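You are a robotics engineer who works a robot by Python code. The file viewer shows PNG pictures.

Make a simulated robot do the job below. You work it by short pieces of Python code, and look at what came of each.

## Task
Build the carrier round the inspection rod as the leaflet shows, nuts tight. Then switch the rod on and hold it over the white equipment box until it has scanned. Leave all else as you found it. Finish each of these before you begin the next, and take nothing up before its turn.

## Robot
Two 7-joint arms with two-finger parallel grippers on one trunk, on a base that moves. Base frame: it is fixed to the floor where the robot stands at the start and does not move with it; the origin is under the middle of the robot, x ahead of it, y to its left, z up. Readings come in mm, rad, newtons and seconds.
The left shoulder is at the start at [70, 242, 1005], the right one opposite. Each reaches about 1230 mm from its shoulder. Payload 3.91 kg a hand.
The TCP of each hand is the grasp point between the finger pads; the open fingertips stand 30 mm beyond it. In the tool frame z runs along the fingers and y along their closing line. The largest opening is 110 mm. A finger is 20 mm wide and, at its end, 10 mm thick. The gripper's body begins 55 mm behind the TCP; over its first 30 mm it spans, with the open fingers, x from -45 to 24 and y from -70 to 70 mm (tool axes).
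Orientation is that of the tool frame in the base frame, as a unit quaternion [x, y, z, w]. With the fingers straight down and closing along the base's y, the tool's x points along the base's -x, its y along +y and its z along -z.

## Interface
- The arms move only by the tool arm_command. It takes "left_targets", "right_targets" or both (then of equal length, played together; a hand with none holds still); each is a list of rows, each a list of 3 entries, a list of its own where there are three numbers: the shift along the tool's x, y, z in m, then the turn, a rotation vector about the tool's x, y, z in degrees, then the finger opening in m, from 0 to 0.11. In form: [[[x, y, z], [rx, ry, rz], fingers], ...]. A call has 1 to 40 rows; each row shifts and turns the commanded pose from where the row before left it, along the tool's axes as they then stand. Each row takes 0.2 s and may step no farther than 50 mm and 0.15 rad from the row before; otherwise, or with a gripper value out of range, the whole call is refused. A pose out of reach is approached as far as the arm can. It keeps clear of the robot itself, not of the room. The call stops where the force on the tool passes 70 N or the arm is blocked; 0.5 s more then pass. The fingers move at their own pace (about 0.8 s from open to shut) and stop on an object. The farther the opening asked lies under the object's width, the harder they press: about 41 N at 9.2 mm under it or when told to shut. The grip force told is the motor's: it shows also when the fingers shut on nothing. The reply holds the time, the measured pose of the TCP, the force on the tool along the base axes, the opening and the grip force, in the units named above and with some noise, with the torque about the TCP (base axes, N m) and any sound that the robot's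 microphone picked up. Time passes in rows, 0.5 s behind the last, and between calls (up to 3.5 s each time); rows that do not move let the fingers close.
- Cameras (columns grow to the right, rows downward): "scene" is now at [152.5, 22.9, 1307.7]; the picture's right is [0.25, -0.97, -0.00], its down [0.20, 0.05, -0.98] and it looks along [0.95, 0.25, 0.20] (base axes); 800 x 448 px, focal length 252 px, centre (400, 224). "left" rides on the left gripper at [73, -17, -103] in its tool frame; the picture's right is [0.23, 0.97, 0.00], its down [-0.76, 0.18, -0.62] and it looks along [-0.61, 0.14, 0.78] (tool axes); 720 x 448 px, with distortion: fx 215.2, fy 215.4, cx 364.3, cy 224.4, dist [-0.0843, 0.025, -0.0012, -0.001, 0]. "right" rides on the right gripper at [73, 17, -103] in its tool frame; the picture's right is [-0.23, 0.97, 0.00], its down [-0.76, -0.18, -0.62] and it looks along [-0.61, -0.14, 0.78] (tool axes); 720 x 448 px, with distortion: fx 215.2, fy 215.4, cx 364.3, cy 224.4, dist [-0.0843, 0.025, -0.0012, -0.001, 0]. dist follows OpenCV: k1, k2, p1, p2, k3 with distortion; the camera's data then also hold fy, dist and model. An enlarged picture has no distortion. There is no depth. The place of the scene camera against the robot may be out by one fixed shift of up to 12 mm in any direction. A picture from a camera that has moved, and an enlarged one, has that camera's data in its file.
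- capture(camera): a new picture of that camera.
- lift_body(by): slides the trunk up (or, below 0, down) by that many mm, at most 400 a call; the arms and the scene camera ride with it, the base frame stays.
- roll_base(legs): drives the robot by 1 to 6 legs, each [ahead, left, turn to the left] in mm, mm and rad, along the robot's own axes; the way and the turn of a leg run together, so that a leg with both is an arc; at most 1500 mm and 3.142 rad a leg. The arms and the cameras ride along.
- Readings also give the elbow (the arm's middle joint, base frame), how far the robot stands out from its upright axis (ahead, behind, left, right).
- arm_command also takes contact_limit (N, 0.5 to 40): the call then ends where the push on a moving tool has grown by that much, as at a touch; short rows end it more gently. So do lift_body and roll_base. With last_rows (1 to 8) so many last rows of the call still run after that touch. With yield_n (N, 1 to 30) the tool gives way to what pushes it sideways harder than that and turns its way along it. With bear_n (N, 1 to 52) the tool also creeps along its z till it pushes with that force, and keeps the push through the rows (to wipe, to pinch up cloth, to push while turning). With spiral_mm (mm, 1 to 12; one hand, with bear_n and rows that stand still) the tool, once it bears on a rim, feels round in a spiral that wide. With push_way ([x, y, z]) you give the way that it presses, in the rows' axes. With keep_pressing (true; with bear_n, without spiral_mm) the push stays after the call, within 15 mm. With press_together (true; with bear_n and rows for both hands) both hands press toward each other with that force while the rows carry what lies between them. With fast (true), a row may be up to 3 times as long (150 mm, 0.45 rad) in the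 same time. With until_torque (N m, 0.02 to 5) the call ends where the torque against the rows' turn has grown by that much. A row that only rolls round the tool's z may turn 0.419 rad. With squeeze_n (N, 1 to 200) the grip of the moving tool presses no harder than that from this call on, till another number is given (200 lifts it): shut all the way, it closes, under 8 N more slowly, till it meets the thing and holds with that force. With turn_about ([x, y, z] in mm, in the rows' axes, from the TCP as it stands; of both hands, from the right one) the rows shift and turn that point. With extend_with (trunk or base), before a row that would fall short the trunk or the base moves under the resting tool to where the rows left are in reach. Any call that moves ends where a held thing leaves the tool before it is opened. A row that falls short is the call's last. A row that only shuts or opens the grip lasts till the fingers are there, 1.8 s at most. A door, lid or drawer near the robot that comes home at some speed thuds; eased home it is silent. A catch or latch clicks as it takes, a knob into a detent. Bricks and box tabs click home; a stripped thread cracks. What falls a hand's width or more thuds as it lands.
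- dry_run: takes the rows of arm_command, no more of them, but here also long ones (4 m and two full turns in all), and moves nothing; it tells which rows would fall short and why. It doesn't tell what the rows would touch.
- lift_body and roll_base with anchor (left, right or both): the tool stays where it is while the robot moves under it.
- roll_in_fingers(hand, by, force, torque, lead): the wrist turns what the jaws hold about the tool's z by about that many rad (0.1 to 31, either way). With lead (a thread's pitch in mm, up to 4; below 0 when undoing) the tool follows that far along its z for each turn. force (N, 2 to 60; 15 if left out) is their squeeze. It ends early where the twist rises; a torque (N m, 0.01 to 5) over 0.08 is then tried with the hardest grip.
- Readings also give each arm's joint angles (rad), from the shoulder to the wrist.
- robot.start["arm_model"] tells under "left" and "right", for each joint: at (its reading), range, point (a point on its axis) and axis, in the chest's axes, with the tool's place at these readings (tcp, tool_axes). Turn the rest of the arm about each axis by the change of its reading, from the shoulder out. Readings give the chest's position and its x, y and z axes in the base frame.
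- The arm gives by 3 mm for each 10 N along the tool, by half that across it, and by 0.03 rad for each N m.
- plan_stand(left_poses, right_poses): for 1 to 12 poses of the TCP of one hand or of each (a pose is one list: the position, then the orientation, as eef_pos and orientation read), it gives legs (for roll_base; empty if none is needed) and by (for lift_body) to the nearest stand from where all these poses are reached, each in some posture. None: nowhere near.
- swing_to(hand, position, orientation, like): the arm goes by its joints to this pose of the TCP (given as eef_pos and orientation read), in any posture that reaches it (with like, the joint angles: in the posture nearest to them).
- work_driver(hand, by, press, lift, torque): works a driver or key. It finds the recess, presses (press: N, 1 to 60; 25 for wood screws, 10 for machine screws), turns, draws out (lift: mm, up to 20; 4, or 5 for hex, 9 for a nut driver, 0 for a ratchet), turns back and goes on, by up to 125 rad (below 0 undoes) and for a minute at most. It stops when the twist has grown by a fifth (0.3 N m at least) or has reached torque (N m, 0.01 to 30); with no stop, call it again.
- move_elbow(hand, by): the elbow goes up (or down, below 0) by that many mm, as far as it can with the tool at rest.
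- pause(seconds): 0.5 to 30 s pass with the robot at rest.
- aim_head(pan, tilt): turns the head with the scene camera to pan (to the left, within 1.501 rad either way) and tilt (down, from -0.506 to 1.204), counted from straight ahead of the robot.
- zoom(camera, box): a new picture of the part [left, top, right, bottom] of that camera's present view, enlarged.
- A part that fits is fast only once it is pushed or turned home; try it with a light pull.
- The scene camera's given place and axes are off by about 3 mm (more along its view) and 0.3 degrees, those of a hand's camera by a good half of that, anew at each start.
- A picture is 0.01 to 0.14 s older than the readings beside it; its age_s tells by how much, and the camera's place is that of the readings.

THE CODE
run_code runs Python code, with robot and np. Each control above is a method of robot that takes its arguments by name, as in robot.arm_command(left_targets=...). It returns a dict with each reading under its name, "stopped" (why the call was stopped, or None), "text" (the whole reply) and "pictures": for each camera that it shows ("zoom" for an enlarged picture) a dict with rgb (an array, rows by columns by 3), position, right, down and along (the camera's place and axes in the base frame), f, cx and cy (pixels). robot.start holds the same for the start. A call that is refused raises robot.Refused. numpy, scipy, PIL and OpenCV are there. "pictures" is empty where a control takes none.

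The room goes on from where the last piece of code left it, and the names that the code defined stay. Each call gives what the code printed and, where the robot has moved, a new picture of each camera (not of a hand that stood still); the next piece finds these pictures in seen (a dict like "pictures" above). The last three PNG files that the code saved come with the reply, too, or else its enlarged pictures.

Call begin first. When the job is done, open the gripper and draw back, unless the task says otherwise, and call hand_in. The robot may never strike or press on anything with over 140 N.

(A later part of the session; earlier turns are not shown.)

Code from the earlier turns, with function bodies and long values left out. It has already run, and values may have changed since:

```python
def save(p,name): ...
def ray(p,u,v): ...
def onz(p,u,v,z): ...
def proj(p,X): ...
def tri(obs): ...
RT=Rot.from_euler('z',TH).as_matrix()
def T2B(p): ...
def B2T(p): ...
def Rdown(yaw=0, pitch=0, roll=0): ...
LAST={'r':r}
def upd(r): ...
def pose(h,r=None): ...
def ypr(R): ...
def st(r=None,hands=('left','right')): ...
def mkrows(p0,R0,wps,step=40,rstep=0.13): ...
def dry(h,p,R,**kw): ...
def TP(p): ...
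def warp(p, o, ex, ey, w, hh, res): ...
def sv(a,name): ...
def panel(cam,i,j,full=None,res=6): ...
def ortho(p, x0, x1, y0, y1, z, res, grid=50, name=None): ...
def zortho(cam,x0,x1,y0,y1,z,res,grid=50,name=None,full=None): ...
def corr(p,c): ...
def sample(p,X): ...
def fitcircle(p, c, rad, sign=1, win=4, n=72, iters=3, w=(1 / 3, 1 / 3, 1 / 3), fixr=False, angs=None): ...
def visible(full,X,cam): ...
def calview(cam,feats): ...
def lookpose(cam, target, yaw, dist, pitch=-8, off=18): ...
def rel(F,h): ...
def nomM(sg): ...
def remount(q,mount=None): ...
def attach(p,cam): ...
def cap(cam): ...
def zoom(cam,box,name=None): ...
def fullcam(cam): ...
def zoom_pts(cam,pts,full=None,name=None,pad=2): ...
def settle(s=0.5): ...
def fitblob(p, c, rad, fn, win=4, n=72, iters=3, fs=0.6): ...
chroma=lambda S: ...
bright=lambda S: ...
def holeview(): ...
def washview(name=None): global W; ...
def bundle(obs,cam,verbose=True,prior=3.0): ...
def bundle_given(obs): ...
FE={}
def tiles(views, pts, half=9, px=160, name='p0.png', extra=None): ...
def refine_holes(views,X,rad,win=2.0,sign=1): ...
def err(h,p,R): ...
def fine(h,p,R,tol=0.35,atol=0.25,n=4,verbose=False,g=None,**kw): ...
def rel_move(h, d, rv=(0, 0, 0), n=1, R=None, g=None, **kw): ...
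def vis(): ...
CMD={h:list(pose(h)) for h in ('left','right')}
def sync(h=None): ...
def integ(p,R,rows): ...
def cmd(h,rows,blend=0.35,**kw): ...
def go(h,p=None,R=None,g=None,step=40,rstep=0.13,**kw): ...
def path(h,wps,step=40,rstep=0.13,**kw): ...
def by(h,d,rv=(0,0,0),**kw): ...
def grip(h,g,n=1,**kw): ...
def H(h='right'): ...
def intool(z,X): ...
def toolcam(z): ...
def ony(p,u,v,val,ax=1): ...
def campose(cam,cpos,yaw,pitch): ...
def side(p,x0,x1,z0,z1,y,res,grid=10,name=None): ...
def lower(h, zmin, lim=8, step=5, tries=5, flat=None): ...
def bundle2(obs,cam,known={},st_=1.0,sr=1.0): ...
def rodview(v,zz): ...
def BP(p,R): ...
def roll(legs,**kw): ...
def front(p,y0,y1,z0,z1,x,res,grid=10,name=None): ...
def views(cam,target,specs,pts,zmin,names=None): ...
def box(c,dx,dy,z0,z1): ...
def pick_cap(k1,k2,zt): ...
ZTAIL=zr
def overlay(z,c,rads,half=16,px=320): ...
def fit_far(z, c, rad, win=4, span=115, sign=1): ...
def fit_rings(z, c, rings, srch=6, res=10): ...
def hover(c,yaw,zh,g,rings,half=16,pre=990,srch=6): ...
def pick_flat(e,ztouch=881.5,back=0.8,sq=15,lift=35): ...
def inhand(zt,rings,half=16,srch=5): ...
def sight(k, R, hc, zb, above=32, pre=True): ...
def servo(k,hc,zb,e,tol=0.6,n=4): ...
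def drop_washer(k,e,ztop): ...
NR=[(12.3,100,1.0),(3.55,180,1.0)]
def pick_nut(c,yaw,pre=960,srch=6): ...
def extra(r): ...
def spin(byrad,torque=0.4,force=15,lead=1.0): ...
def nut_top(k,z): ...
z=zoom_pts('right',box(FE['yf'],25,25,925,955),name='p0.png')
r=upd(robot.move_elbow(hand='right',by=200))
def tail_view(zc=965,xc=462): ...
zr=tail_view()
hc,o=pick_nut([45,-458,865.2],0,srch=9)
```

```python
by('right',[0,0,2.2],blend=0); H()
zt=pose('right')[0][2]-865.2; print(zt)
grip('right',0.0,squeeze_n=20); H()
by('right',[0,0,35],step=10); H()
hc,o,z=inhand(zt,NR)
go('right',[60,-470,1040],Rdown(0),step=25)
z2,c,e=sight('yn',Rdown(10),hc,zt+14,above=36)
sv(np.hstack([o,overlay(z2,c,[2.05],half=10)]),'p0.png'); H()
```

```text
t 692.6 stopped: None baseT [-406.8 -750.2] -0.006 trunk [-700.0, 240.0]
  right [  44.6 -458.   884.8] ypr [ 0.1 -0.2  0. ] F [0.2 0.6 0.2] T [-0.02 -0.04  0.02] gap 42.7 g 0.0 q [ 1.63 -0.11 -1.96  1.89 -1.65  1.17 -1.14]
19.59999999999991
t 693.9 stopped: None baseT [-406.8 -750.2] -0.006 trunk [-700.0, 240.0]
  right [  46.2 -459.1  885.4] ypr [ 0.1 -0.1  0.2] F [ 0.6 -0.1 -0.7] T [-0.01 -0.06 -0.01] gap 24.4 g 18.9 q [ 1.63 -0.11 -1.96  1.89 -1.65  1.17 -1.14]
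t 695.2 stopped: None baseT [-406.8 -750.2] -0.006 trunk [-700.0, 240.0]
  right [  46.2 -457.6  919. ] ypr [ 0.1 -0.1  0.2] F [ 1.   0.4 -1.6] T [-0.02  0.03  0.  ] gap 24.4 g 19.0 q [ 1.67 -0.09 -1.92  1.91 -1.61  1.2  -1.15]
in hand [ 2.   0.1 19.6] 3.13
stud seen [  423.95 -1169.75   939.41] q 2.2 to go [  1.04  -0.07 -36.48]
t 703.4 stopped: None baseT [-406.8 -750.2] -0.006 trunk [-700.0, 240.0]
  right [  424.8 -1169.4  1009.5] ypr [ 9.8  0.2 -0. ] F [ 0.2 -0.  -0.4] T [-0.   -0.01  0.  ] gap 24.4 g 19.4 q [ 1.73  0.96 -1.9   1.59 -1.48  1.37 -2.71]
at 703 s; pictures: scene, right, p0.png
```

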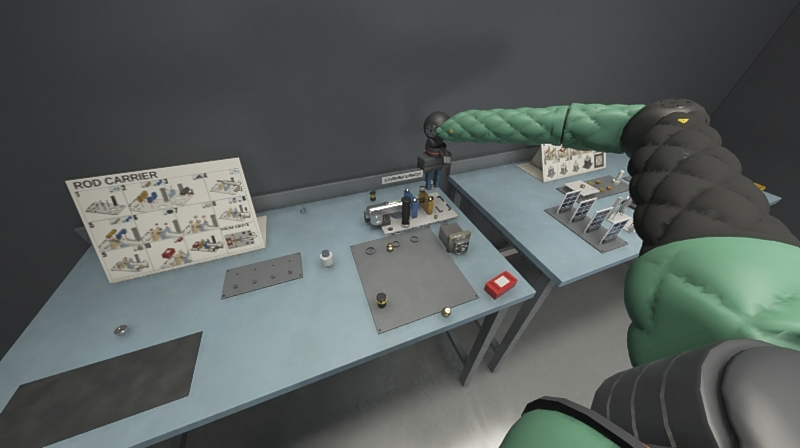

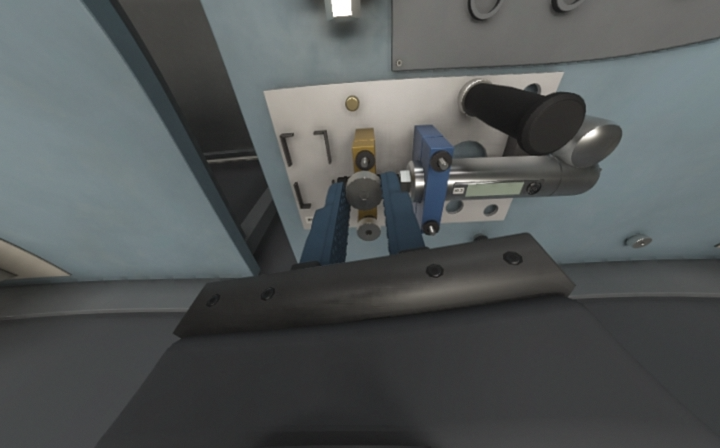

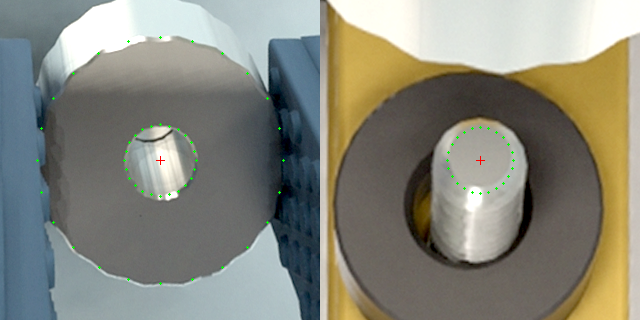

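```python
def seat_nut(k,e,hc,zb):
    by('right',[e[0]*0.8,e[1]*0.8,e[2]+4],step=10,blend=0); H()
    by('right',[0,0,-13],step=1.5,contact_limit=4.5,blend=0); H()
    depth=FE[k][2]-(pose('right')[0][2]-zb); print('depth',depth)
    if depth<4: return False
    grip('right',0.034)
    R=CMD['right'][1]
    by('right',R@[hc[0],hc[1],zb-32],blend=0); settle()
    p,R=pose('right'); zt=p[2]-(FE[k][2]+8.3)
    c,o,z=inhand(zt,NR); sv(o,'p1.png'); H()
    if np.abs(c[:2]).max()>0.8:
        by('right',R@[c[0]*0.8,c[1]*0.8,0],blend=0); settle(); c,o,z=inhand(zt,NR); sv(o,'p1.png')
    return True
ok=seat_nut('yn',e,hc,zt+14)
```

```text
t 704.7 stopped: None baseT [-406.8 -750.2] -0.006 trunk [-700.0, 240.0]
  right [  426.4 -1170.4   976. ] ypr [ 9.8  0.2 -0. ] F [0.  0.  0.6] T [0.02 0.01 0.02] gap 24.4 g 19.0 q [ 1.71  0.96 -1.93  1.58 -1.5   1.32 -2.72]
  > stopped in row 9 (right hand): the force on the tool changed by as much as was asked; the commanded pose now lies on the row's line, as far along as the tool got
STOP: stopped in row 9 (right hand): the force on the tool changed by as much as was asked; the commanded pose now lies on the row's line, as far along as the tool got
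t 707.0 stopped: stopped in row 9 (right hand): the force on the tool changed by as much as was asked; the commanded pose now lies on the row's line, as far along as the tool got baseT [-406.8 -750.2] -0.006 trunk [-702.0, 238.0]
  right [  425.6 -1169.8   966.7] ypr [9.8 0.3 0. ] F [2.5 3.  0.6] T [ 0.03 -0.07  0.03] gap 24.4 g 19.2 q [ 1.7   0.96 -1.93  1.58 -1.5   1.31 -2.72]
depth 6.314781186048663
in hand [-1.5   0.9  17.59] 3.73
t 708.9 stopped: None baseT [-406.8 -750.2] -0.006 trunk [-702.0, 238.0]
  right [  424.5 -1170.    965.3] ypr [ 9.8  0.2 -0. ] F [-0.2 -0.1 -0.4] T [ 0.01 -0.02 -0.03] gap 33.8 g 0.0 q [ 1.7   0.96 -1.93  1.59 -1.51  1.31 -2.71]
in hand [-0.5   0.3  17.59] 3.73
at 710 s; pictures: scene, right, p1.png
```

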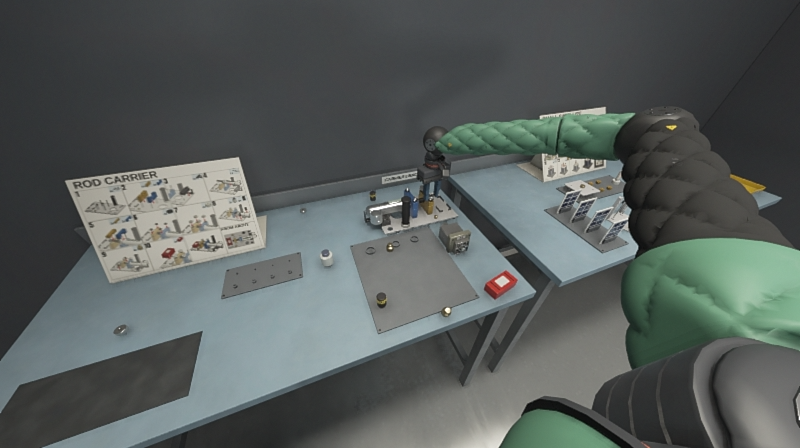

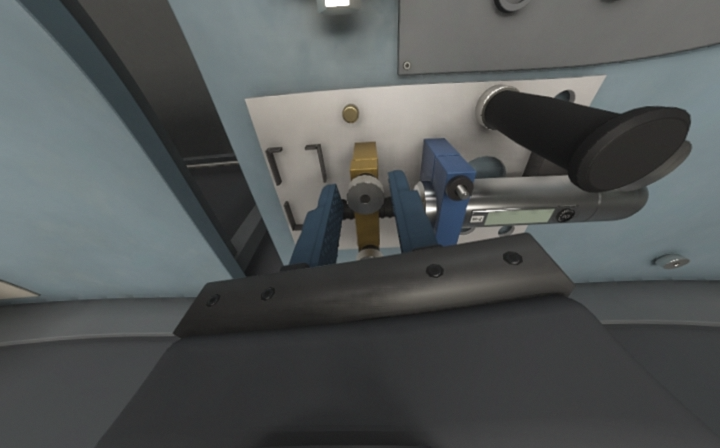

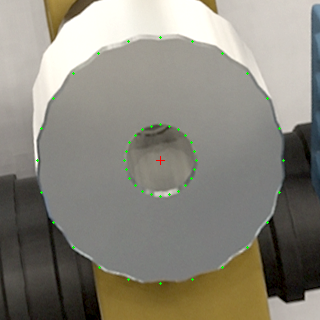

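```python
r=spin(31,torque=0.5)
print('elbow',B2T(LAST['r']['right_elbow']))
z=zoom_pts('right',box(FE['yn'],25,25,925,955),name='p0.png'); nut_top('yn',z)
```

```text
> fingers rolled: 21.118
  > strokes: 7
t 772.6 stopped: None baseT [-406.8 -750.2] -0.006 trunk [-702.0, 238.0]
  right [  425.1 -1170.1   963.2] ypr [59.3 -0.   0.1] F [ 0.6 -0.3  0.2] T [-0.03  0.03  0.02] gap 38.4 g 0.1 q [ 1.03  0.91 -0.97  1.58 -1.9   1.72  2.65]
{'left_mean force': [-0.02, -0.13, -0.07], 'right_mean force': [-0.17, -0.46, -0.05], 'fingers rolled': 21.118, 'strokes': 7}
elbow [  -23.513 -1396.847  1092.4  ]
nut top on stud axis [  426.25 -1168.94   941.9 ] q 2.96
at 773 s; pictures: scene, right, p0.png
```

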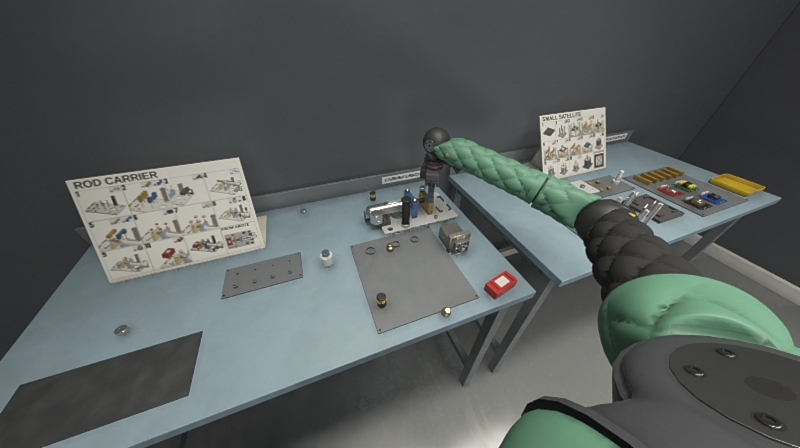

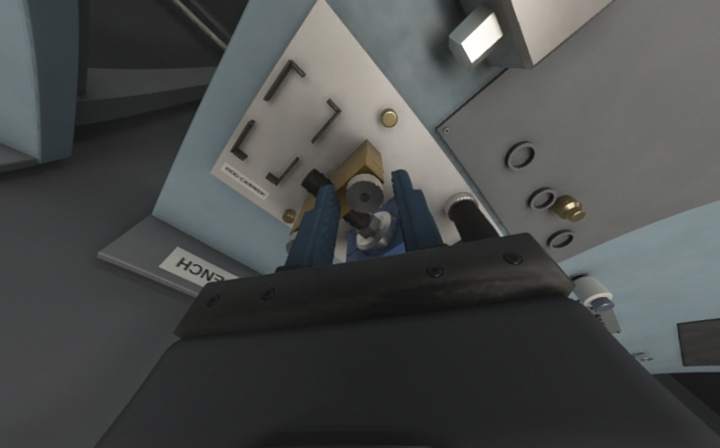

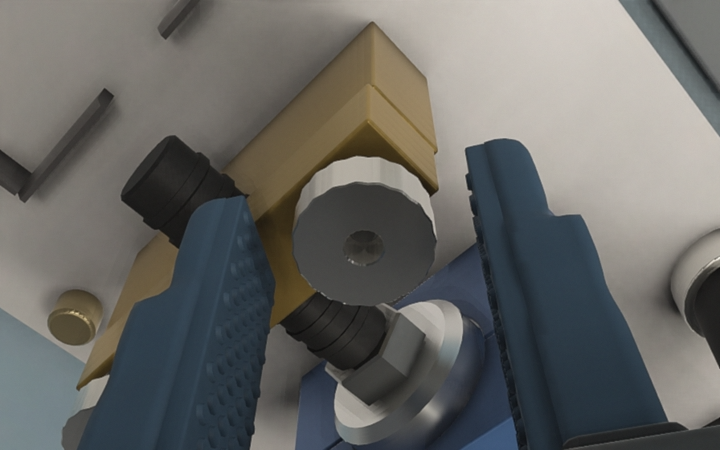

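```python
def elbow_up(to=1340):
    d=to-LAST['r']['right_elbow'][2]
    if d>40:
        r=upd(robot.move_elbow(hand='right',by=float(d))); sync('right'); print('elbow',B2T(r['right_elbow']).round(0))
elbow_up(); H()
r=spin(15,torque=0.5)
print('elbow',B2T(LAST['r']['right_elbow']))
z=zoom_pts('right',box(FE['yn'],25,25,925,955),name='p0.png'); nut_top('yn',z)
```

```text
elbow [    7. -1400.  1332.]
t 775.5 stopped: None baseT [-406.8 -750.2] -0.006 trunk [-702.0, 238.0]
  right [  425.3 -1170.5   962.7] ypr [59.3  0.1  0. ] F [ 0.1  0.6 -0.2] T [-0.02 -0.03 -0.02] gap 38.4 g 0.1 q [ 1.83  0.91 -2.15  1.58 -1.4   1.19  2.69]
  > fingers rolled: 4.241
  > strokes: 5
  > stopped: it turns too hard, or the strokes slip, at about 0.33 N m
t 818.1 stopped: it turns too hard, or the strokes slip, at about 0.33 N m baseT [-406.8 -750.2] -0.006 trunk [-705.0, 235.0]
  right [  424.3 -1169.5   961.1] ypr [146.3  -0.1   0.3] F [ 0.3  1.1 -0.7] T [-0.   -0.02  0.  ] gap 38.0 g 0.0 q [ 1.46  0.98 -1.6   1.58 -1.64  1.44  1.19]
{'left_mean force': [0.1, 0.15, -0.11], 'right_mean force': [-0.26, -0.32, 0.09], 'fingers rolled': 4.241, 'strokes': 5}
elbow [  -10.902 -1421.408  1220.2  ]
nut top on stud axis [  426.05 -1170.63   946.68] q 3.69
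at 818 s; pictures: scene, right, p0.png
```

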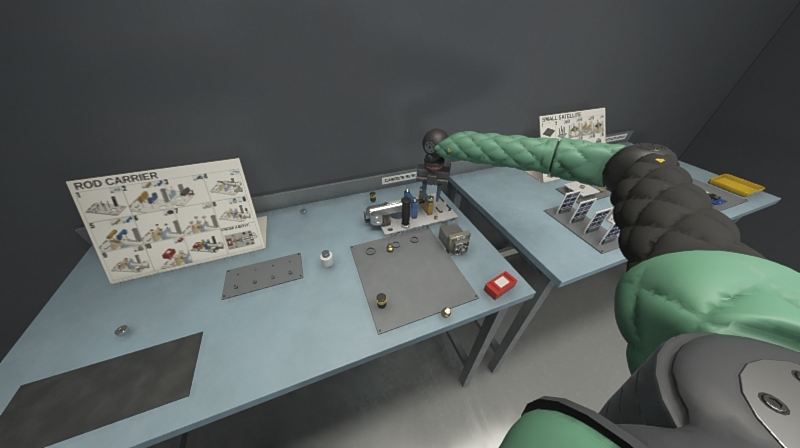

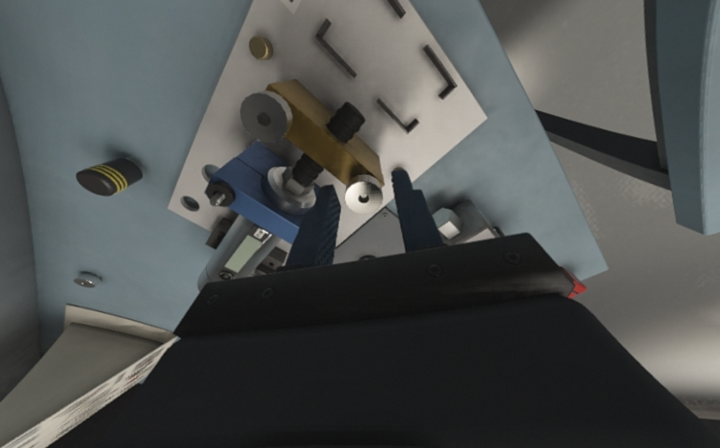

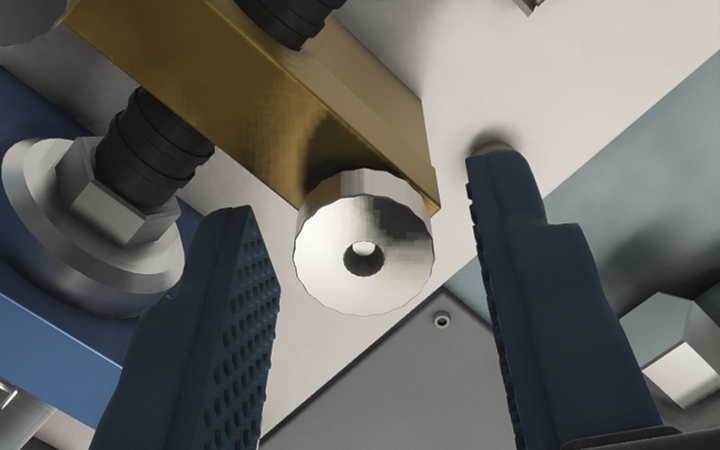

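```python
by('right',[0,0,90],step=20); elbow_up()
PL0={k:FE[k].copy() for k in ('yn','yf','bn','bf','pn','pf','Ha','Hb','Hc','Hbig','handle')}
def register(yaw=-90,apply=True,name=None):
    p,R=lookpose('right',[470,-1050,880],yaw,290,0,22); p[2]=max(p[2],1050)
    go('right',p,R); settle()
    z=zoom_pts('right',[[x,y,880] for x in (370,550) for y in (-975,-1195)],name=name)
    P=[];Q=[]
    for k,rad in (('Ha',10.3),('Hb',12.4),('Hc',10.3)):
        c,rr,qq=fitblob(z,FE[k],rad,chroma,win=4); print(k,(c-PL0[k]).round(2),round(rr,1),round(qq,2))
    for k in ('pn','pf'):
        c,qq=fit_rings(z,[FE[k][0],FE[k][1],876],[(6.0,180,1),(7.0,80,1)],srch=6); print(k,(c-PL0[k]).round(2),round(qq,1))
    return z
z=register(name='p0.png')
p0,R0=CMD['right']
rows=mkrows(p0,R0,[([560,-750,1050],Rdown(0),0.042),([612,-703,960],Rdown(0),0.042),([612,-703,882],Rdown(0),0.042)],step=100,rstep=0.3)
print(robot.dry_run(right_targets=rows)['text'])
```

```text
elbow [  -10. -1411.  1348.]
Ha [ 0.88 -1.58  0.  ] 9.9 0.07
Hb [ 0.47 -1.54  0.  ] 11.6 0.1
Hc [ 0.91 -0.4   0.  ] 9.5 0.13
pn [-1.1  -0.7   0.95] 1.4
pf [ 0.4   0.3  -0.89] 1.7
every row is in reach
at 826 s; pictures: scene, right, p0.png
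```

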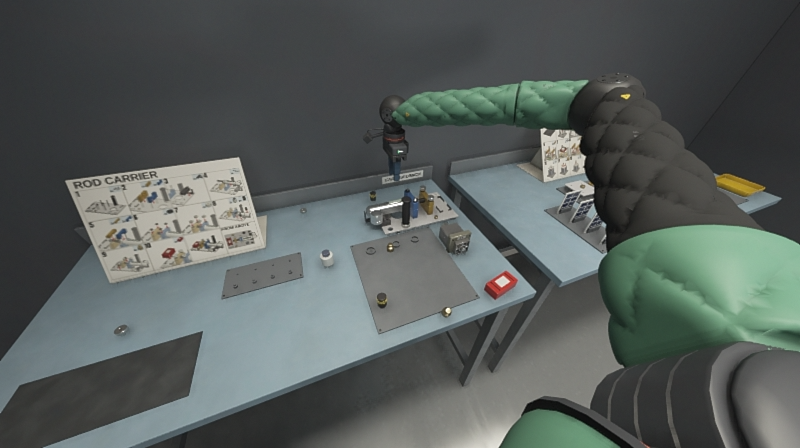

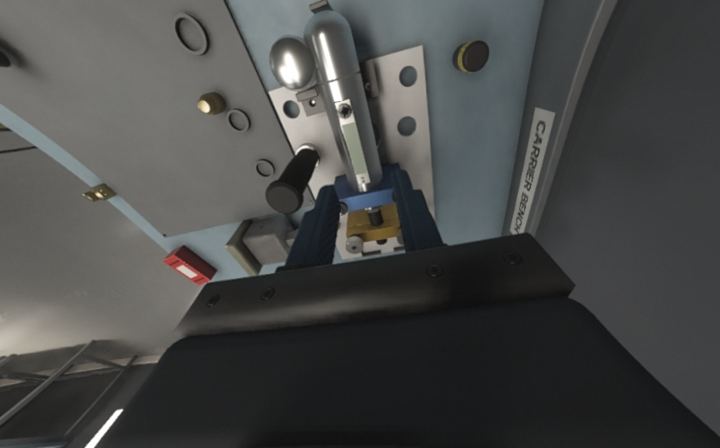

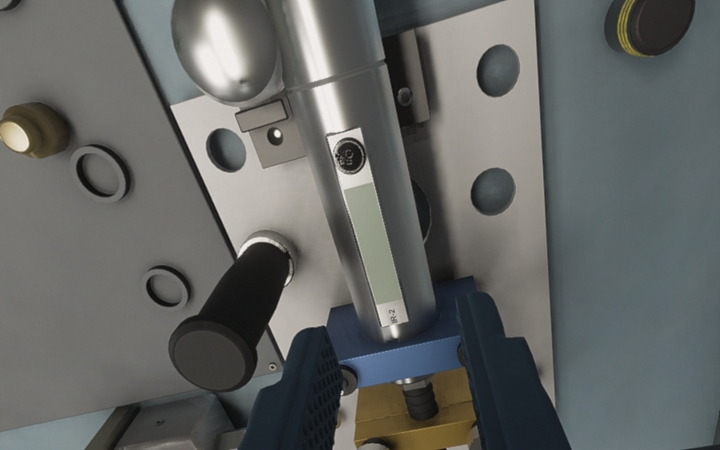

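```python
path('right',[([520,-850,1060],Rdown(-30),0.042),([590,-703,1010],Rdown(0),0.042)]); settle(); H()
z1=zoom_pts('right',[[x,y,zz] for x in (580,690) for y in (-660,-745) for zz in (851,950)],name='p0.png')
c,qq=fit_rings(z1,[612,-703,865.2],NR,srch=10); print(c,qq)
_=side(ZTAIL,600,720,850,990,-700,4,10)
S=cap('scene'); zs=zoom_pts('scene',[[x,y,zz] for x in (600,700) for y in (-1200,-1320) for zz in (851,960)],S,'p1.png')
```

```text
t 830.1 stopped: None baseT [-406.8 -750.2] -0.006 trunk [-705.0, 235.0]
  right [ 590.9 -703.5 1009.9] ypr [-0.4  0.2 -0.1] F [0.2 0.2 0.2] T [0.01 0.02 0.  ] gap 42.0 g 0.1 q [ 1.6   0.14 -1.78  0.93 -1.43  1.42 -2.36]
[ 619.  -706.3  865.2] 2.8317508290643008
at 830 s; pictures: scene, right, p0.png, p1.png
```

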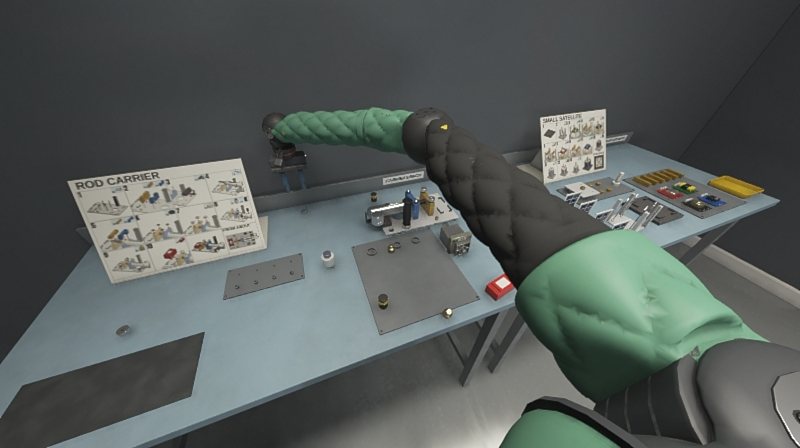

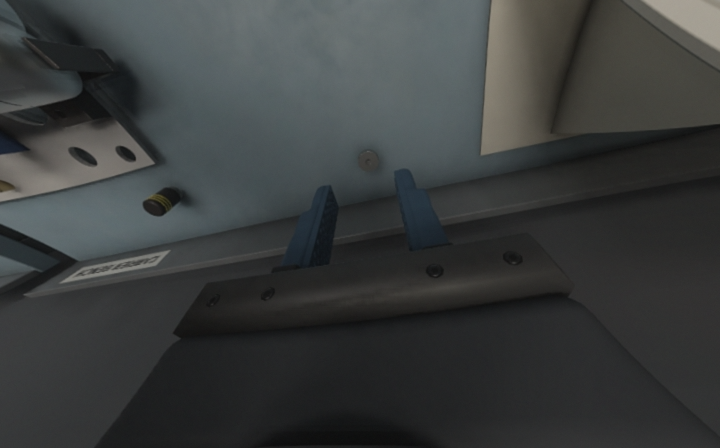

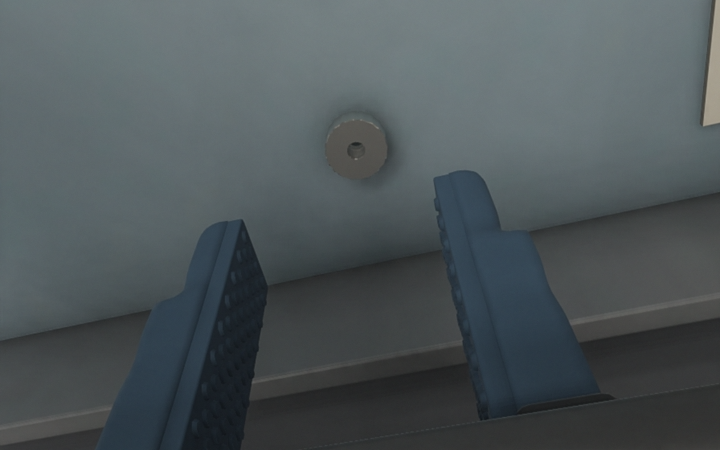

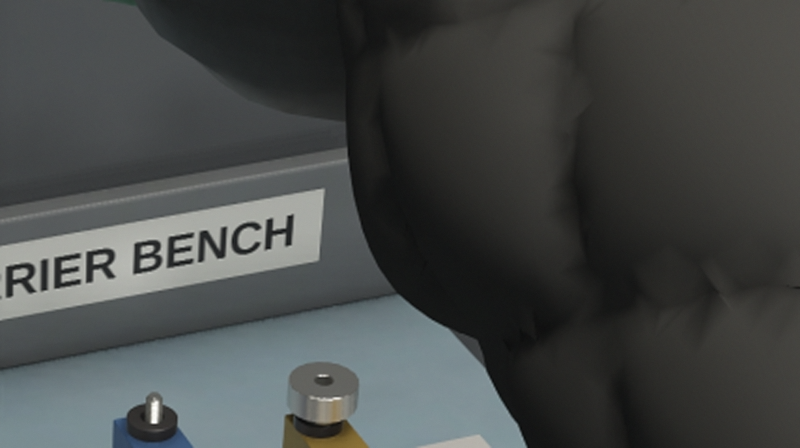

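```python
b=onz(z1,350,269,851.3); print('lip foot',b); print('lip top',ony(z1,360,360,b[0],0))
```

```text
lip foot [ 681.594 -723.718  851.3  ]
lip top [ 681.594 -719.847  919.027]
at 830 s; pictures: none, as the robot has not moved
```

```python
def pick_nut(c,yaw,pre=960,srch=6):
    z,cc,e=hover(c,yaw,922,0.042,NR,pre=pre,srch=srch)
    o1=overlay(z,cc,[12.3,3.55]); R=CMD['right'][1]
    by('right',R@[e[0],e[1],0],blend=0)
    by('right',[0,0,-(e[2]-19.0)],step=8,contact_limit=5,blend=0); H()
    if LAST['r']['stopped']: by('right',[0,0,2],blend=0); H()
    zt=pose('right')[0][2]-c[2]
    c2,o,z=inhand(zt,NR)
    if np.abs(c2[:2]).max()>1.0: by('right',R@[c2[0]*0.8,c2[1]*0.8,0],blend=0)
    grip('right',0.0,squeeze_n=20); H()
    zt=pose('right')[0][2]-c[2]
    by('right',[0,0,35],step=10); H()
    hc,o,z=inhand(zt,NR)
    return hc,np.hstack([o1,o])
hc,o=pick_nut([619,-706.3,865.2],0)
go('right',[590,-720,1050],Rdown(0),step=25)
z2,c,e=sight('bf',Rdown(10),hc,hc[2]+14,above=36)
sv(np.hstack([o,overlay(z2,c,[2.05],half=10)]),'p0.png'); H()
```

```text
seen [ 617.7 -705.8  865.2] q 3.37 in tool [ 2.55 -0.24 55.79]
t 835.1 stopped: None baseT [-406.8 -750.2] -0.006 trunk [-700.0, 240.0]
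  right [ 616.4 -703.8  886.1] ypr [ 0.   0.2 -0.1] F [0.2 0.3 0.1] T [ 0.02 -0.02 -0.01] gap 42.0 g 0.1 q [ 1.47  0.04 -1.79  0.71 -1.47  1.34 -2.48]
in hand [-1.6 -1.1 20.9] 3.51
t 837.2 stopped: None baseT [-406.8 -750.2] -0.006 trunk [-700.0, 240.0]
  right [ 618.8 -707.4  886.5] ypr [ 0.1 -0.2  0. ] F [-0.6 -0.  -0.4] T [0.01 0.02 0.  ] gap 22.7 g 18.9 q [ 1.47  0.04 -1.79  0.7  -1.46  1.34 -2.49]
t 838.4 stopped: None baseT [-406.8 -750.2] -0.006 trunk [-700.0, 240.0]
  right [ 618.  -707.8  920.9] ypr [ 0.  -0.1 -0.1] F [-0.4  1.   0.2] T [-0.   -0.01 -0.02] gap 22.7 g 18.0 q [ 1.51  0.06 -1.78  0.74 -1.46  1.37 -2.48]
in hand [ 0.1  0.  21.3] 2.35
stud seen [  496.85 -1104.31   950.9 ] q 1.99 to go [ -0.31  -1.   -34.  ]
t 845.0 stopped: None baseT [-406.8 -750.2] -0.006 trunk [-694.0, 246.0]
  right [  497.2 -1103.4  1020.2] ypr [10.   0.1  0.2] F [-0.1 -0.1 -0.6] T [-0.02  0.04  0.01] gap 22.7 g 18.6 q [ 1.67  0.8  -1.79  1.42 -1.48  1.42 -2.71]
at 845 s; pictures: scene, right, p0.png
```

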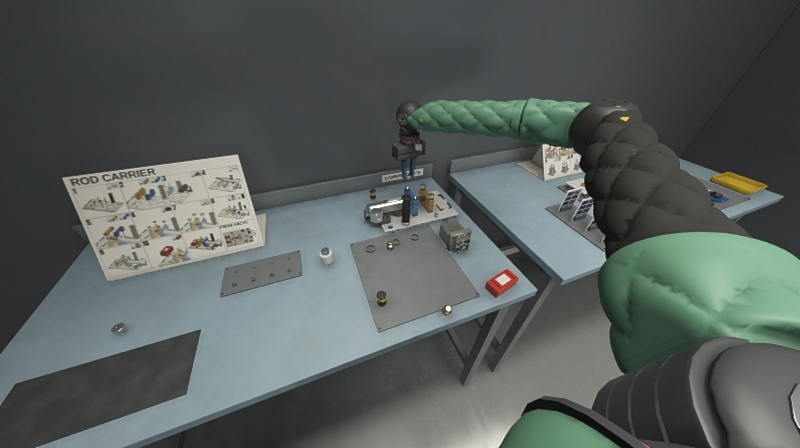

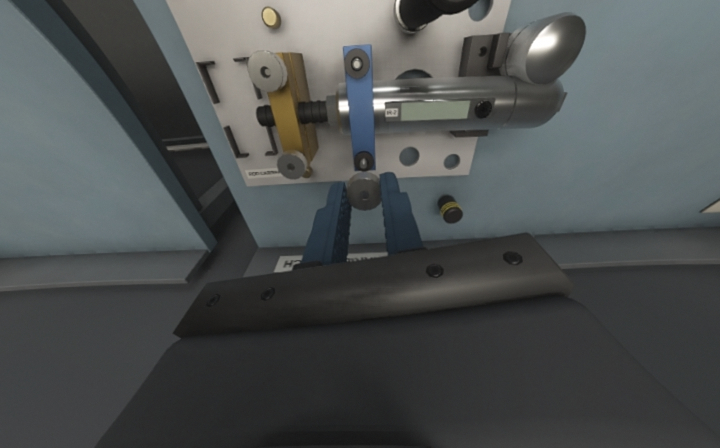

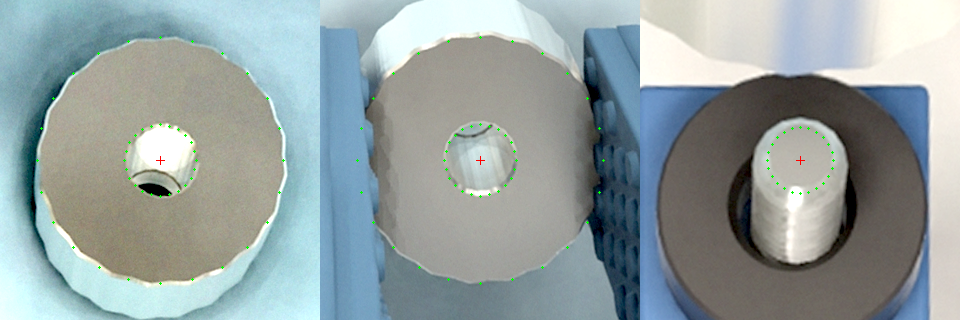

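```python
def run_nut(k):
    tot=0
    for i in range(3):
        r=spin(31 if i==0 else 15,torque=0.5); tot+=r['fingers rolled']
        elbow_up()
        if r['stopped']: break
    print('total',tot)
    z=zoom_pts('right',box(FE[k],25,25,FE[k][2]-15,FE[k][2]+15),name='p0.png'); nut_top(k,z)
if seat_nut('bf',e,hc,hc[2]+14): run_nut('bf')
```

```text
t 846.3 stopped: None baseT [-406.8 -750.2] -0.006 trunk [-700.0, 240.0]
  right [  498.1 -1105.8   990.8] ypr [10.   0.1  0.2] F [ 0.7  0.1 -1. ] T [-0.02  0.01  0.01] gap 22.7 g 19.0 q [ 1.63  0.8  -1.79  1.41 -1.5   1.39 -2.72]
  > stopped in row 8 (right hand): the force on the tool changed by as much as was asked; the commanded pose now lies on the row's line, as far along as the tool got
STOP: stopped in row 8 (right hand): the force on the tool changed by as much as was asked; the commanded pose now lies on the row's line, as far along as the tool got
t 848.5 stopped: stopped in row 8 (right hand): the force on the tool changed by as much as was asked; the commanded pose now lies on the row's line, as far along as the tool got baseT [-406.8 -750.2] -0.006 trunk [-701.0, 239.0]
  right [  498.1 -1104.8   980.7] ypr [10.  -0.1  0.1] F [-0.4 -1.8  1.2] T [-0.09  0.02 -0.03] gap 22.7 g 18.7 q [ 1.62  0.8  -1.8   1.41 -1.51  1.38 -2.72]
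depth 5.499999999999886
in hand [-1.3 -0.1 19.5] 3.81
t 850.8 stopped: None baseT [-406.8 -750.2] -0.006 trunk [-701.0, 239.0]
  right [  496.7 -1104.5   978.7] ypr [10.  -0.1  0.1] F [0.4 0.1 0.4] T [-0.02 -0.04  0.  ] gap 33.6 g 0.1 q [ 1.61  0.8  -1.8   1.41 -1.51  1.38 -2.71]
in hand [ 0.2  0.4 19.5] 3.67
  > fingers rolled: 21.118
  > strokes: 7
t 911.1 stopped: None baseT [-406.8 -750.2] -0.006 trunk [-701.0, 239.0]
  right [  495.6 -1104.6   975.9] ypr [59.   0.4 -0.9] F [-0.2 -0.8 -0.1] T [ 0.01  0.01 -0.01] gap 35.8 g 0.2 q [ 1.18  0.76 -1.1   1.42 -1.89  1.69  2.67]
{'left_mean force': [-0.03, 0.14, 0.1], 'right_mean force': [-0.38, -0.1, -0.08], 'fingers rolled': 21.118, 'strokes': 7}
elbow [   71. -1333.  1342.]
  > fingers rolled: 3.805
  > strokes: 5
  > stopped: it turns too hard, or the strokes slip, at about 0.34 N m
t 952.9 stopped: it turns too hard, or the strokes slip, at about 0.34 N m baseT [-406.8 -750.2] -0.006 trunk [-698.0, 242.0]
  right [  497.6 -1103.2   975.1] ypr [-177.2   -1.     0.3] F [-0.3 -0.2 -0.5] T [-0.01  0.02  0.03] gap 36.1 g 0.1 q [ 1.55  0.81 -1.69  1.42 -1.58  1.42  0.56]
{'left_mean force': [-0.23, 0.05, 0.06], 'right_mean force': [-0.41, -0.12, 0.28], 'fingers rolled': 3.805, 'strokes': 5}
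elbow [   73. -1337.  1339.]
total 24.923
nut top on stud axis [  498.24 -1103.79   955.3 ] q 4.5
at 954 s; pictures: scene, right, p1.png, p0.png
```

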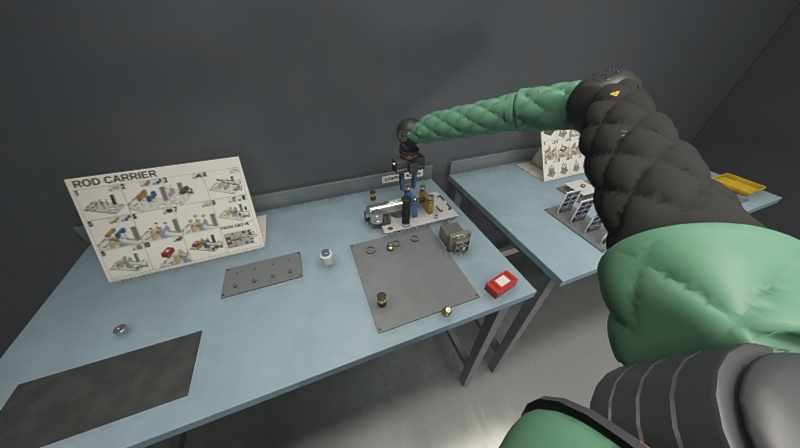

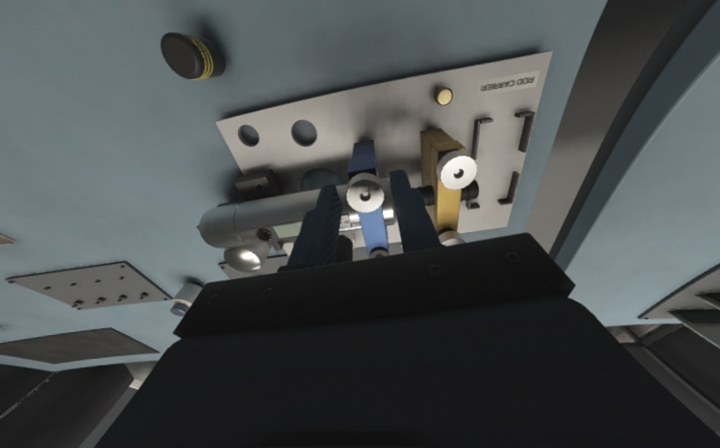

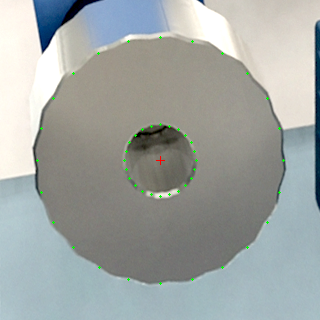

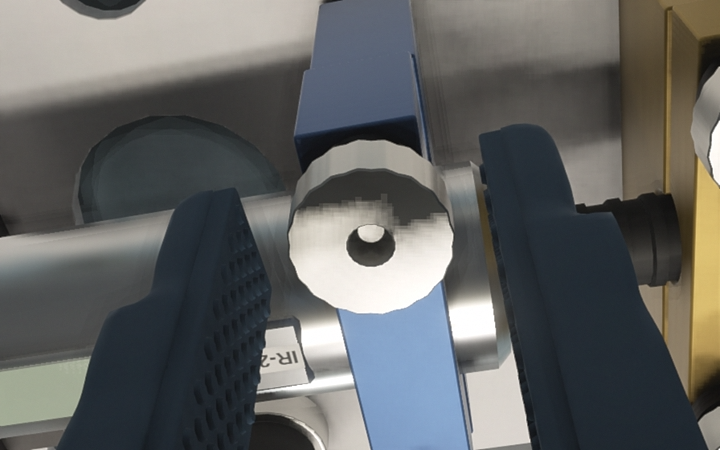

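```python
by('right',[0,0,85],step=20)
path('right',[([330,-850,1070],Rdown(-90),0.042),([260,-600,1050],Rdown(0),0.042)])
roll([[0,180,0]])
go('right',[262,-260,1000],Rdown(0))
hc,o=pick_nut([261,-243,865.2],0,srch=9)
go('right',[240,-450,1050],Rdown(0),step=30)
roll([[0,-180,0]])
z2,c,e=sight('bn',Rdown(10),hc,hc[2]+14,above=36)
sv(np.hstack([o,overlay(z2,c,[2.05],half=10)]),'p0.png'); H()
```

```text
t 963.5 stopped: None baseT [-404.8 -565.7] -0.01 trunk [-698.0, 242.0]
  left [  62.7  115.7 1152.1] ypr [-0.2 -0.2 -0.2] F [-0.3 -1.4  0. ] T [-0.01  0.01 -0.01] gap 110.2 g 0.1 q [ 1.88  1.82 -1.62  2.08 -1.52  1.82 -2.86]
  right [ 263.  -424.  1052.9] ypr [-0.4  0.1  0.2] F [-0.7  0.  -0.7] T [0.05 0.03 0.01] gap 41.9 g 0.1 q [ 1.8   0.25 -1.83  1.81 -1.41  1.32 -1.63]
seen [ 260.6 -245.4  865.2] q 3.71 in tool [-0.66 -2.6  56.91]
t 971.5 stopped: None baseT [-404.9 -566.1] -0.01 trunk [-698.0, 242.0]
  right [ 263.9 -246.6  885.5] ypr [ 0.2 -0.1 -0.2] F [0.1 0.4 0.3] T [-0.01  0.    0.05] gap 41.9 g 0.0 q [ 1.58 -0.11 -1.92  1.44 -1.52  1.23 -1.62]
in hand [ 0.   0.4 20.3] 3.51
t 972.9 stopped: None baseT [-404.9 -566.1] -0.01 trunk [-698.0, 242.0]
  right [ 264.  -246.8  885.5] ypr [-0.1 -0.3  0. ] F [-0.1 -0.2 -0.1] T [-0.01  0.01  0.02] gap 23.3 g 19.0 q [ 1.58 -0.11 -1.92  1.44 -1.52  1.22 -1.61]
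t 974.1 stopped: None baseT [-404.9 -566.1] -0.01 trunk [-698.0, 242.0]
  right [ 260.1 -248.1  920.6] ypr [-0.1 -0.3  0. ] F [-0.8  0.1 -0.7] T [ 0.    0.01 -0.04] gap 23.3 g 19.2 q [ 1.62 -0.1  -1.9   1.46 -1.48  1.24 -1.61]
in hand [-0.4  0.  20.3] 2.58
t 979.3 stopped: None baseT [-407.4 -746.8] -0.011 trunk [-698.0, 242.0]
  left [  60.3  -62.2 1149.6] ypr [ 0.  -0.3 -0.2] F [ 0.7  0.4 -0.4] T [ 0.01 -0.01 -0.04] gap 110.2 g 0.1 q [ 1.9   1.82 -1.65  2.08 -1.52  1.82 -2.87]
  right [ 237.7 -630.1 1048.6] ypr [-0.2  0.1  0.1] F [-1.5 -0.6 -1.3] T [-0.01 -0.04  0.02] gap 23.5 g 18.8 q [ 1.81  0.3  -1.85  1.89 -1.42  1.3  -1.61]
stud seen [  425.06 -1103.14   951.07] q 2.02 to go [ -2.63  -1.92 -37.43]
t 983.8 stopped: None baseT [-407.4 -746.5] -0.011 trunk [-698.0, 242.0]
  right [  427.3 -1101.3  1022.8] ypr [10.3 -0.   0. ] F [1.  0.9 0. ] T [-0.03  0.02 -0.03] gap 23.5 g 19.4 q [ 1.77  0.89 -1.92  1.63 -1.46  1.36 -2.62]
at 984 s; pictures: scene, right, p0.png
```

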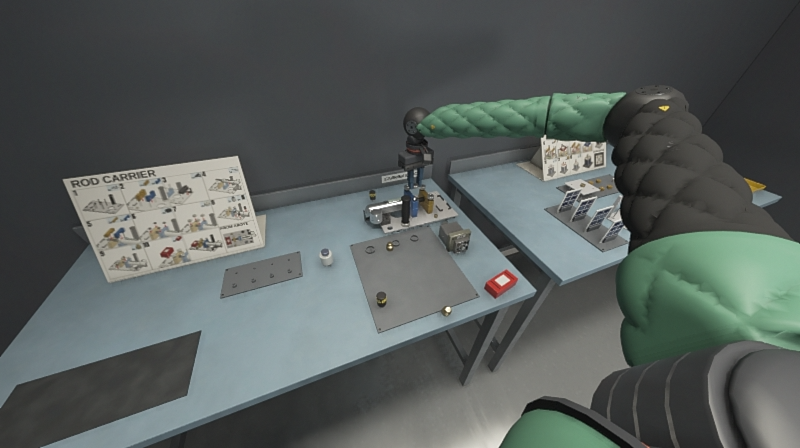

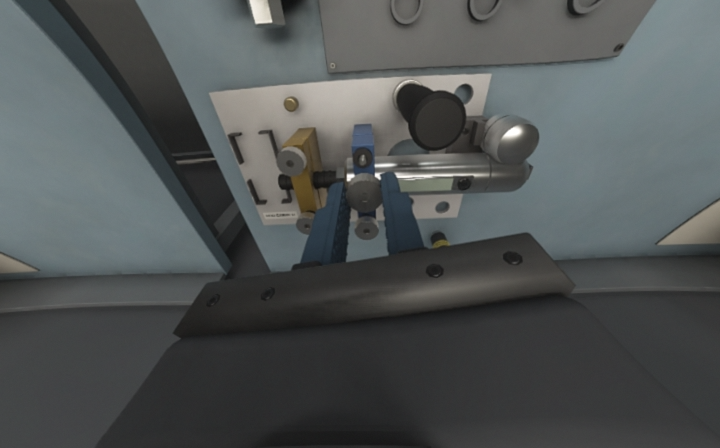

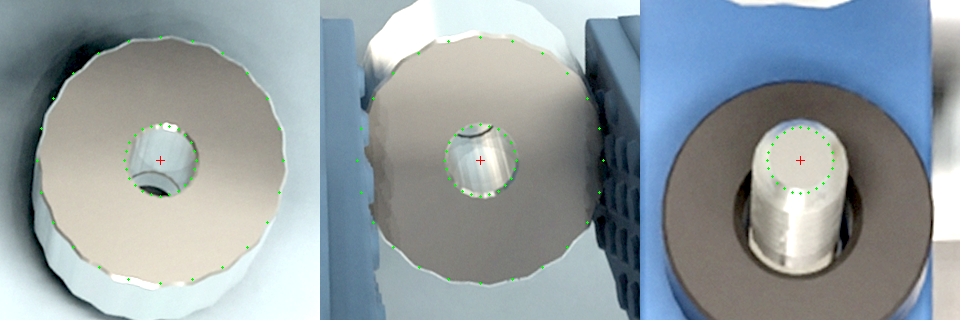

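```python
FE['bn'][:2]=c[:2]
e=servo('bn',hc,hc[2]+14,e,tol=0.9)
if seat_nut('bn',e,hc,hc[2]+14): run_nut('bn')
```

```text
stud [  425.38 -1104.76   951.07] 1.96 to go [ -0.3    0.53 -36.33]
t 986.2 stopped: None baseT [-407.4 -746.5] -0.011 trunk [-698.0, 242.0]
  right [  424.3 -1105.1   989.2] ypr [10.3 -0.   0. ] F [ 0.3  0.2 -0.1] T [-0.   -0.01  0.  ] gap 23.5 g 19.3 q [ 1.75  0.89 -1.95  1.63 -1.47  1.32 -2.62]
  > stopped in row 9 (right hand): the force on the tool changed by as much as was asked; the commanded pose now lies on the row's line, as far along as the tool got
STOP: stopped in row 9 (right hand): the force on the tool changed by as much as was asked; the commanded pose now lies on the row's line, as far along as the tool got
t 988.6 stopped: stopped in row 9 (right hand): the force on the tool changed by as much as was asked; the commanded pose now lies on the row's line, as far along as the tool got baseT [-407.4 -746.5] -0.009 trunk [-695.0, 245.0]
  right [  425.  -1105.5   979.6] ypr [10.3  0.2 -0. ] F [ 3.1  2.  -2.8] T [ 0.02 -0.04  0.04] gap 22.6 g 19.5 q [ 1.74  0.89 -1.95  1.63 -1.48  1.31 -2.62]
depth 5.769839749726543
in hand [-1.8   0.7  17.23] 3.41
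t 991.0 stopped: None baseT [-407.4 -746.5] -0.011 trunk [-695.0, 245.0]
  right [  423.7 -1106.4   976.6] ypr [10.2 -0.1 -0.1] F [-0.2  0.2  1. ] T [-0.03 -0.01  0.  ] gap 34.1 g 0.1 q [ 1.73  0.89 -1.95  1.63 -1.48  1.31 -2.62]
in hand [ 0.1   0.6  17.23] 3.28
  > fingers rolled: 20.944
  > strokes: 7
t 1051.6 stopped: None baseT [-407.5 -746.5] -0.011 trunk [-695.0, 245.0]
  right [  424.3 -1105.2   974. ] ypr [69.7  0.3  0.4] F [1.6 0.4 0.3] T [-0.04 -0.    0.03] gap 35.8 g 0.1 q [ 1.1   0.85 -1.03  1.62 -1.87  1.74  2.58]
{'left_mean force': [0.28, 0.42, -0.03], 'right_mean force': [-0.07, -0.39, -0.29], 'fingers rolled': 20.944, 'strokes': 7}
elbow [   30. -1377.  1339.]
  > fingers rolled: 5.585
  > strokes: 6
  > stopped: it turns too hard, or the strokes slip, at about 0.39 N m
t 1098.1 stopped: it turns too hard, or the strokes slip, at about 0.39 N m baseT [-407.4 -746.5] -0.011 trunk [-695.0, 245.0]
  right [  424.7 -1105.1   972. ] ypr [99.8  0.   0.1] F [-0.2 -0.5  0.3] T [ 0.03 -0.01  0.03] gap 35.8 g 0.1 q [ 1.46  0.92 -1.56  1.62 -1.65  1.49  2.1 ]
{'left_mean force': [0.0, 0.14, 0.03], 'right_mean force': [-0.31, -0.28, 0.2], 'fingers rolled': 5.585, 'strokes': 6}
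elbow [   30. -1375.  1338.]
total 26.529
nut top on stud axis [  424.95 -1103.1    950.97] q 3.05
at 1100 s; pictures: scene, right, p1.png, p0.png
```

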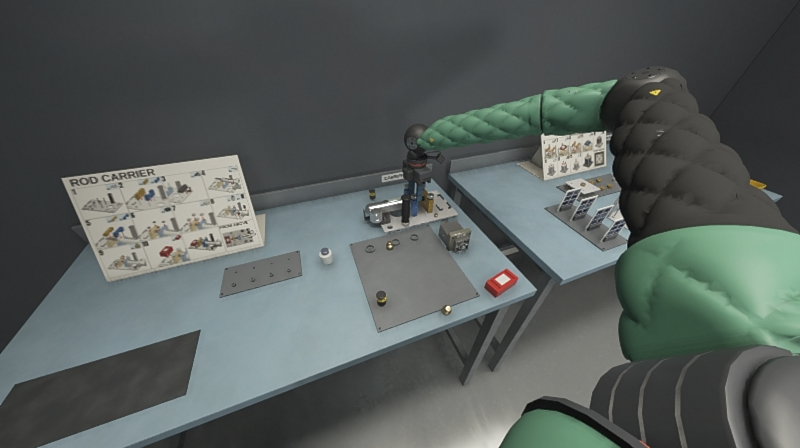

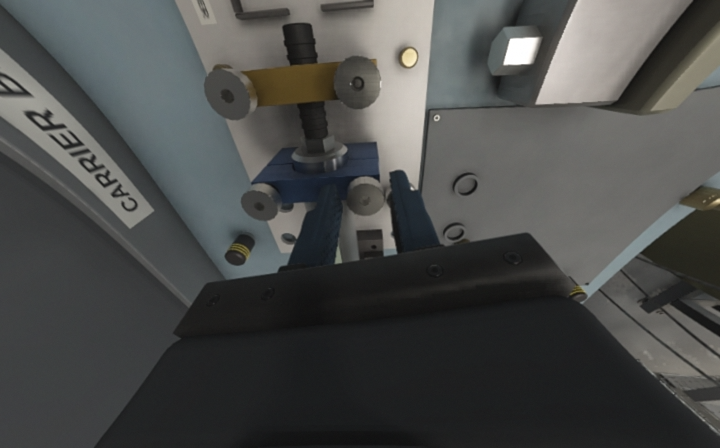

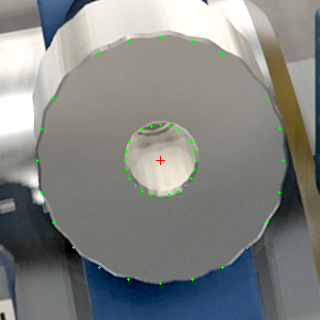

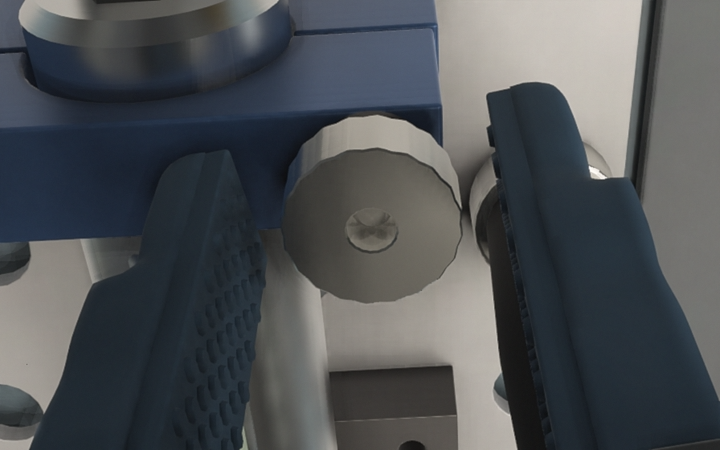

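```python
def tz(r): return (np.array(r['right_mean force'] if 'right_mean force' in r else r['right_ft_force'])@RT).round(1), round(r['right_wrist_torque'][2],2)
def test_tight(steps=6,deg=4):
    grip('right',0.0,squeeze_n=200); settle(); print('gripped',tz(LAST['r']),LAST['r']['right_finger_gap'],LAST['r']['right_grasp_force'])
    for i in range(steps):
        r=cmd('right',[[[0,0,0],[0,0,deg],0.0]],blend=0); print(i,tz(r),round(ypr(pose('right')[1])[0],1),r['right_finger_gap'])
test_tight()
z=zoom_pts('right',box(FE['bn'],25,25,936,965),name='p0.png')
```

```text
gripped (array([-0.7,  0. ,  0.9]), 0.06) 22.5 40.6
0 (array([-3.8,  1.6,  0.1]), 0.42) 96.7 22.6
1 (array([1. , 1.4, 0.6]), 0.48) 92.9 23.2
2 (array([2.1, 0.7, 0. ]), 0.39) 88.5 23.4
3 (array([ 2.5, -1.6,  1.1]), 0.32) 84.6 23.6
4 (array([-2.4,  1.8,  0.5]), 0.26) 80.5 23.7
5 (array([-2.4, -0.9,  0.9]), 0.21) 76.1 23.6
at 1104 s; pictures: scene, right, p0.png
```

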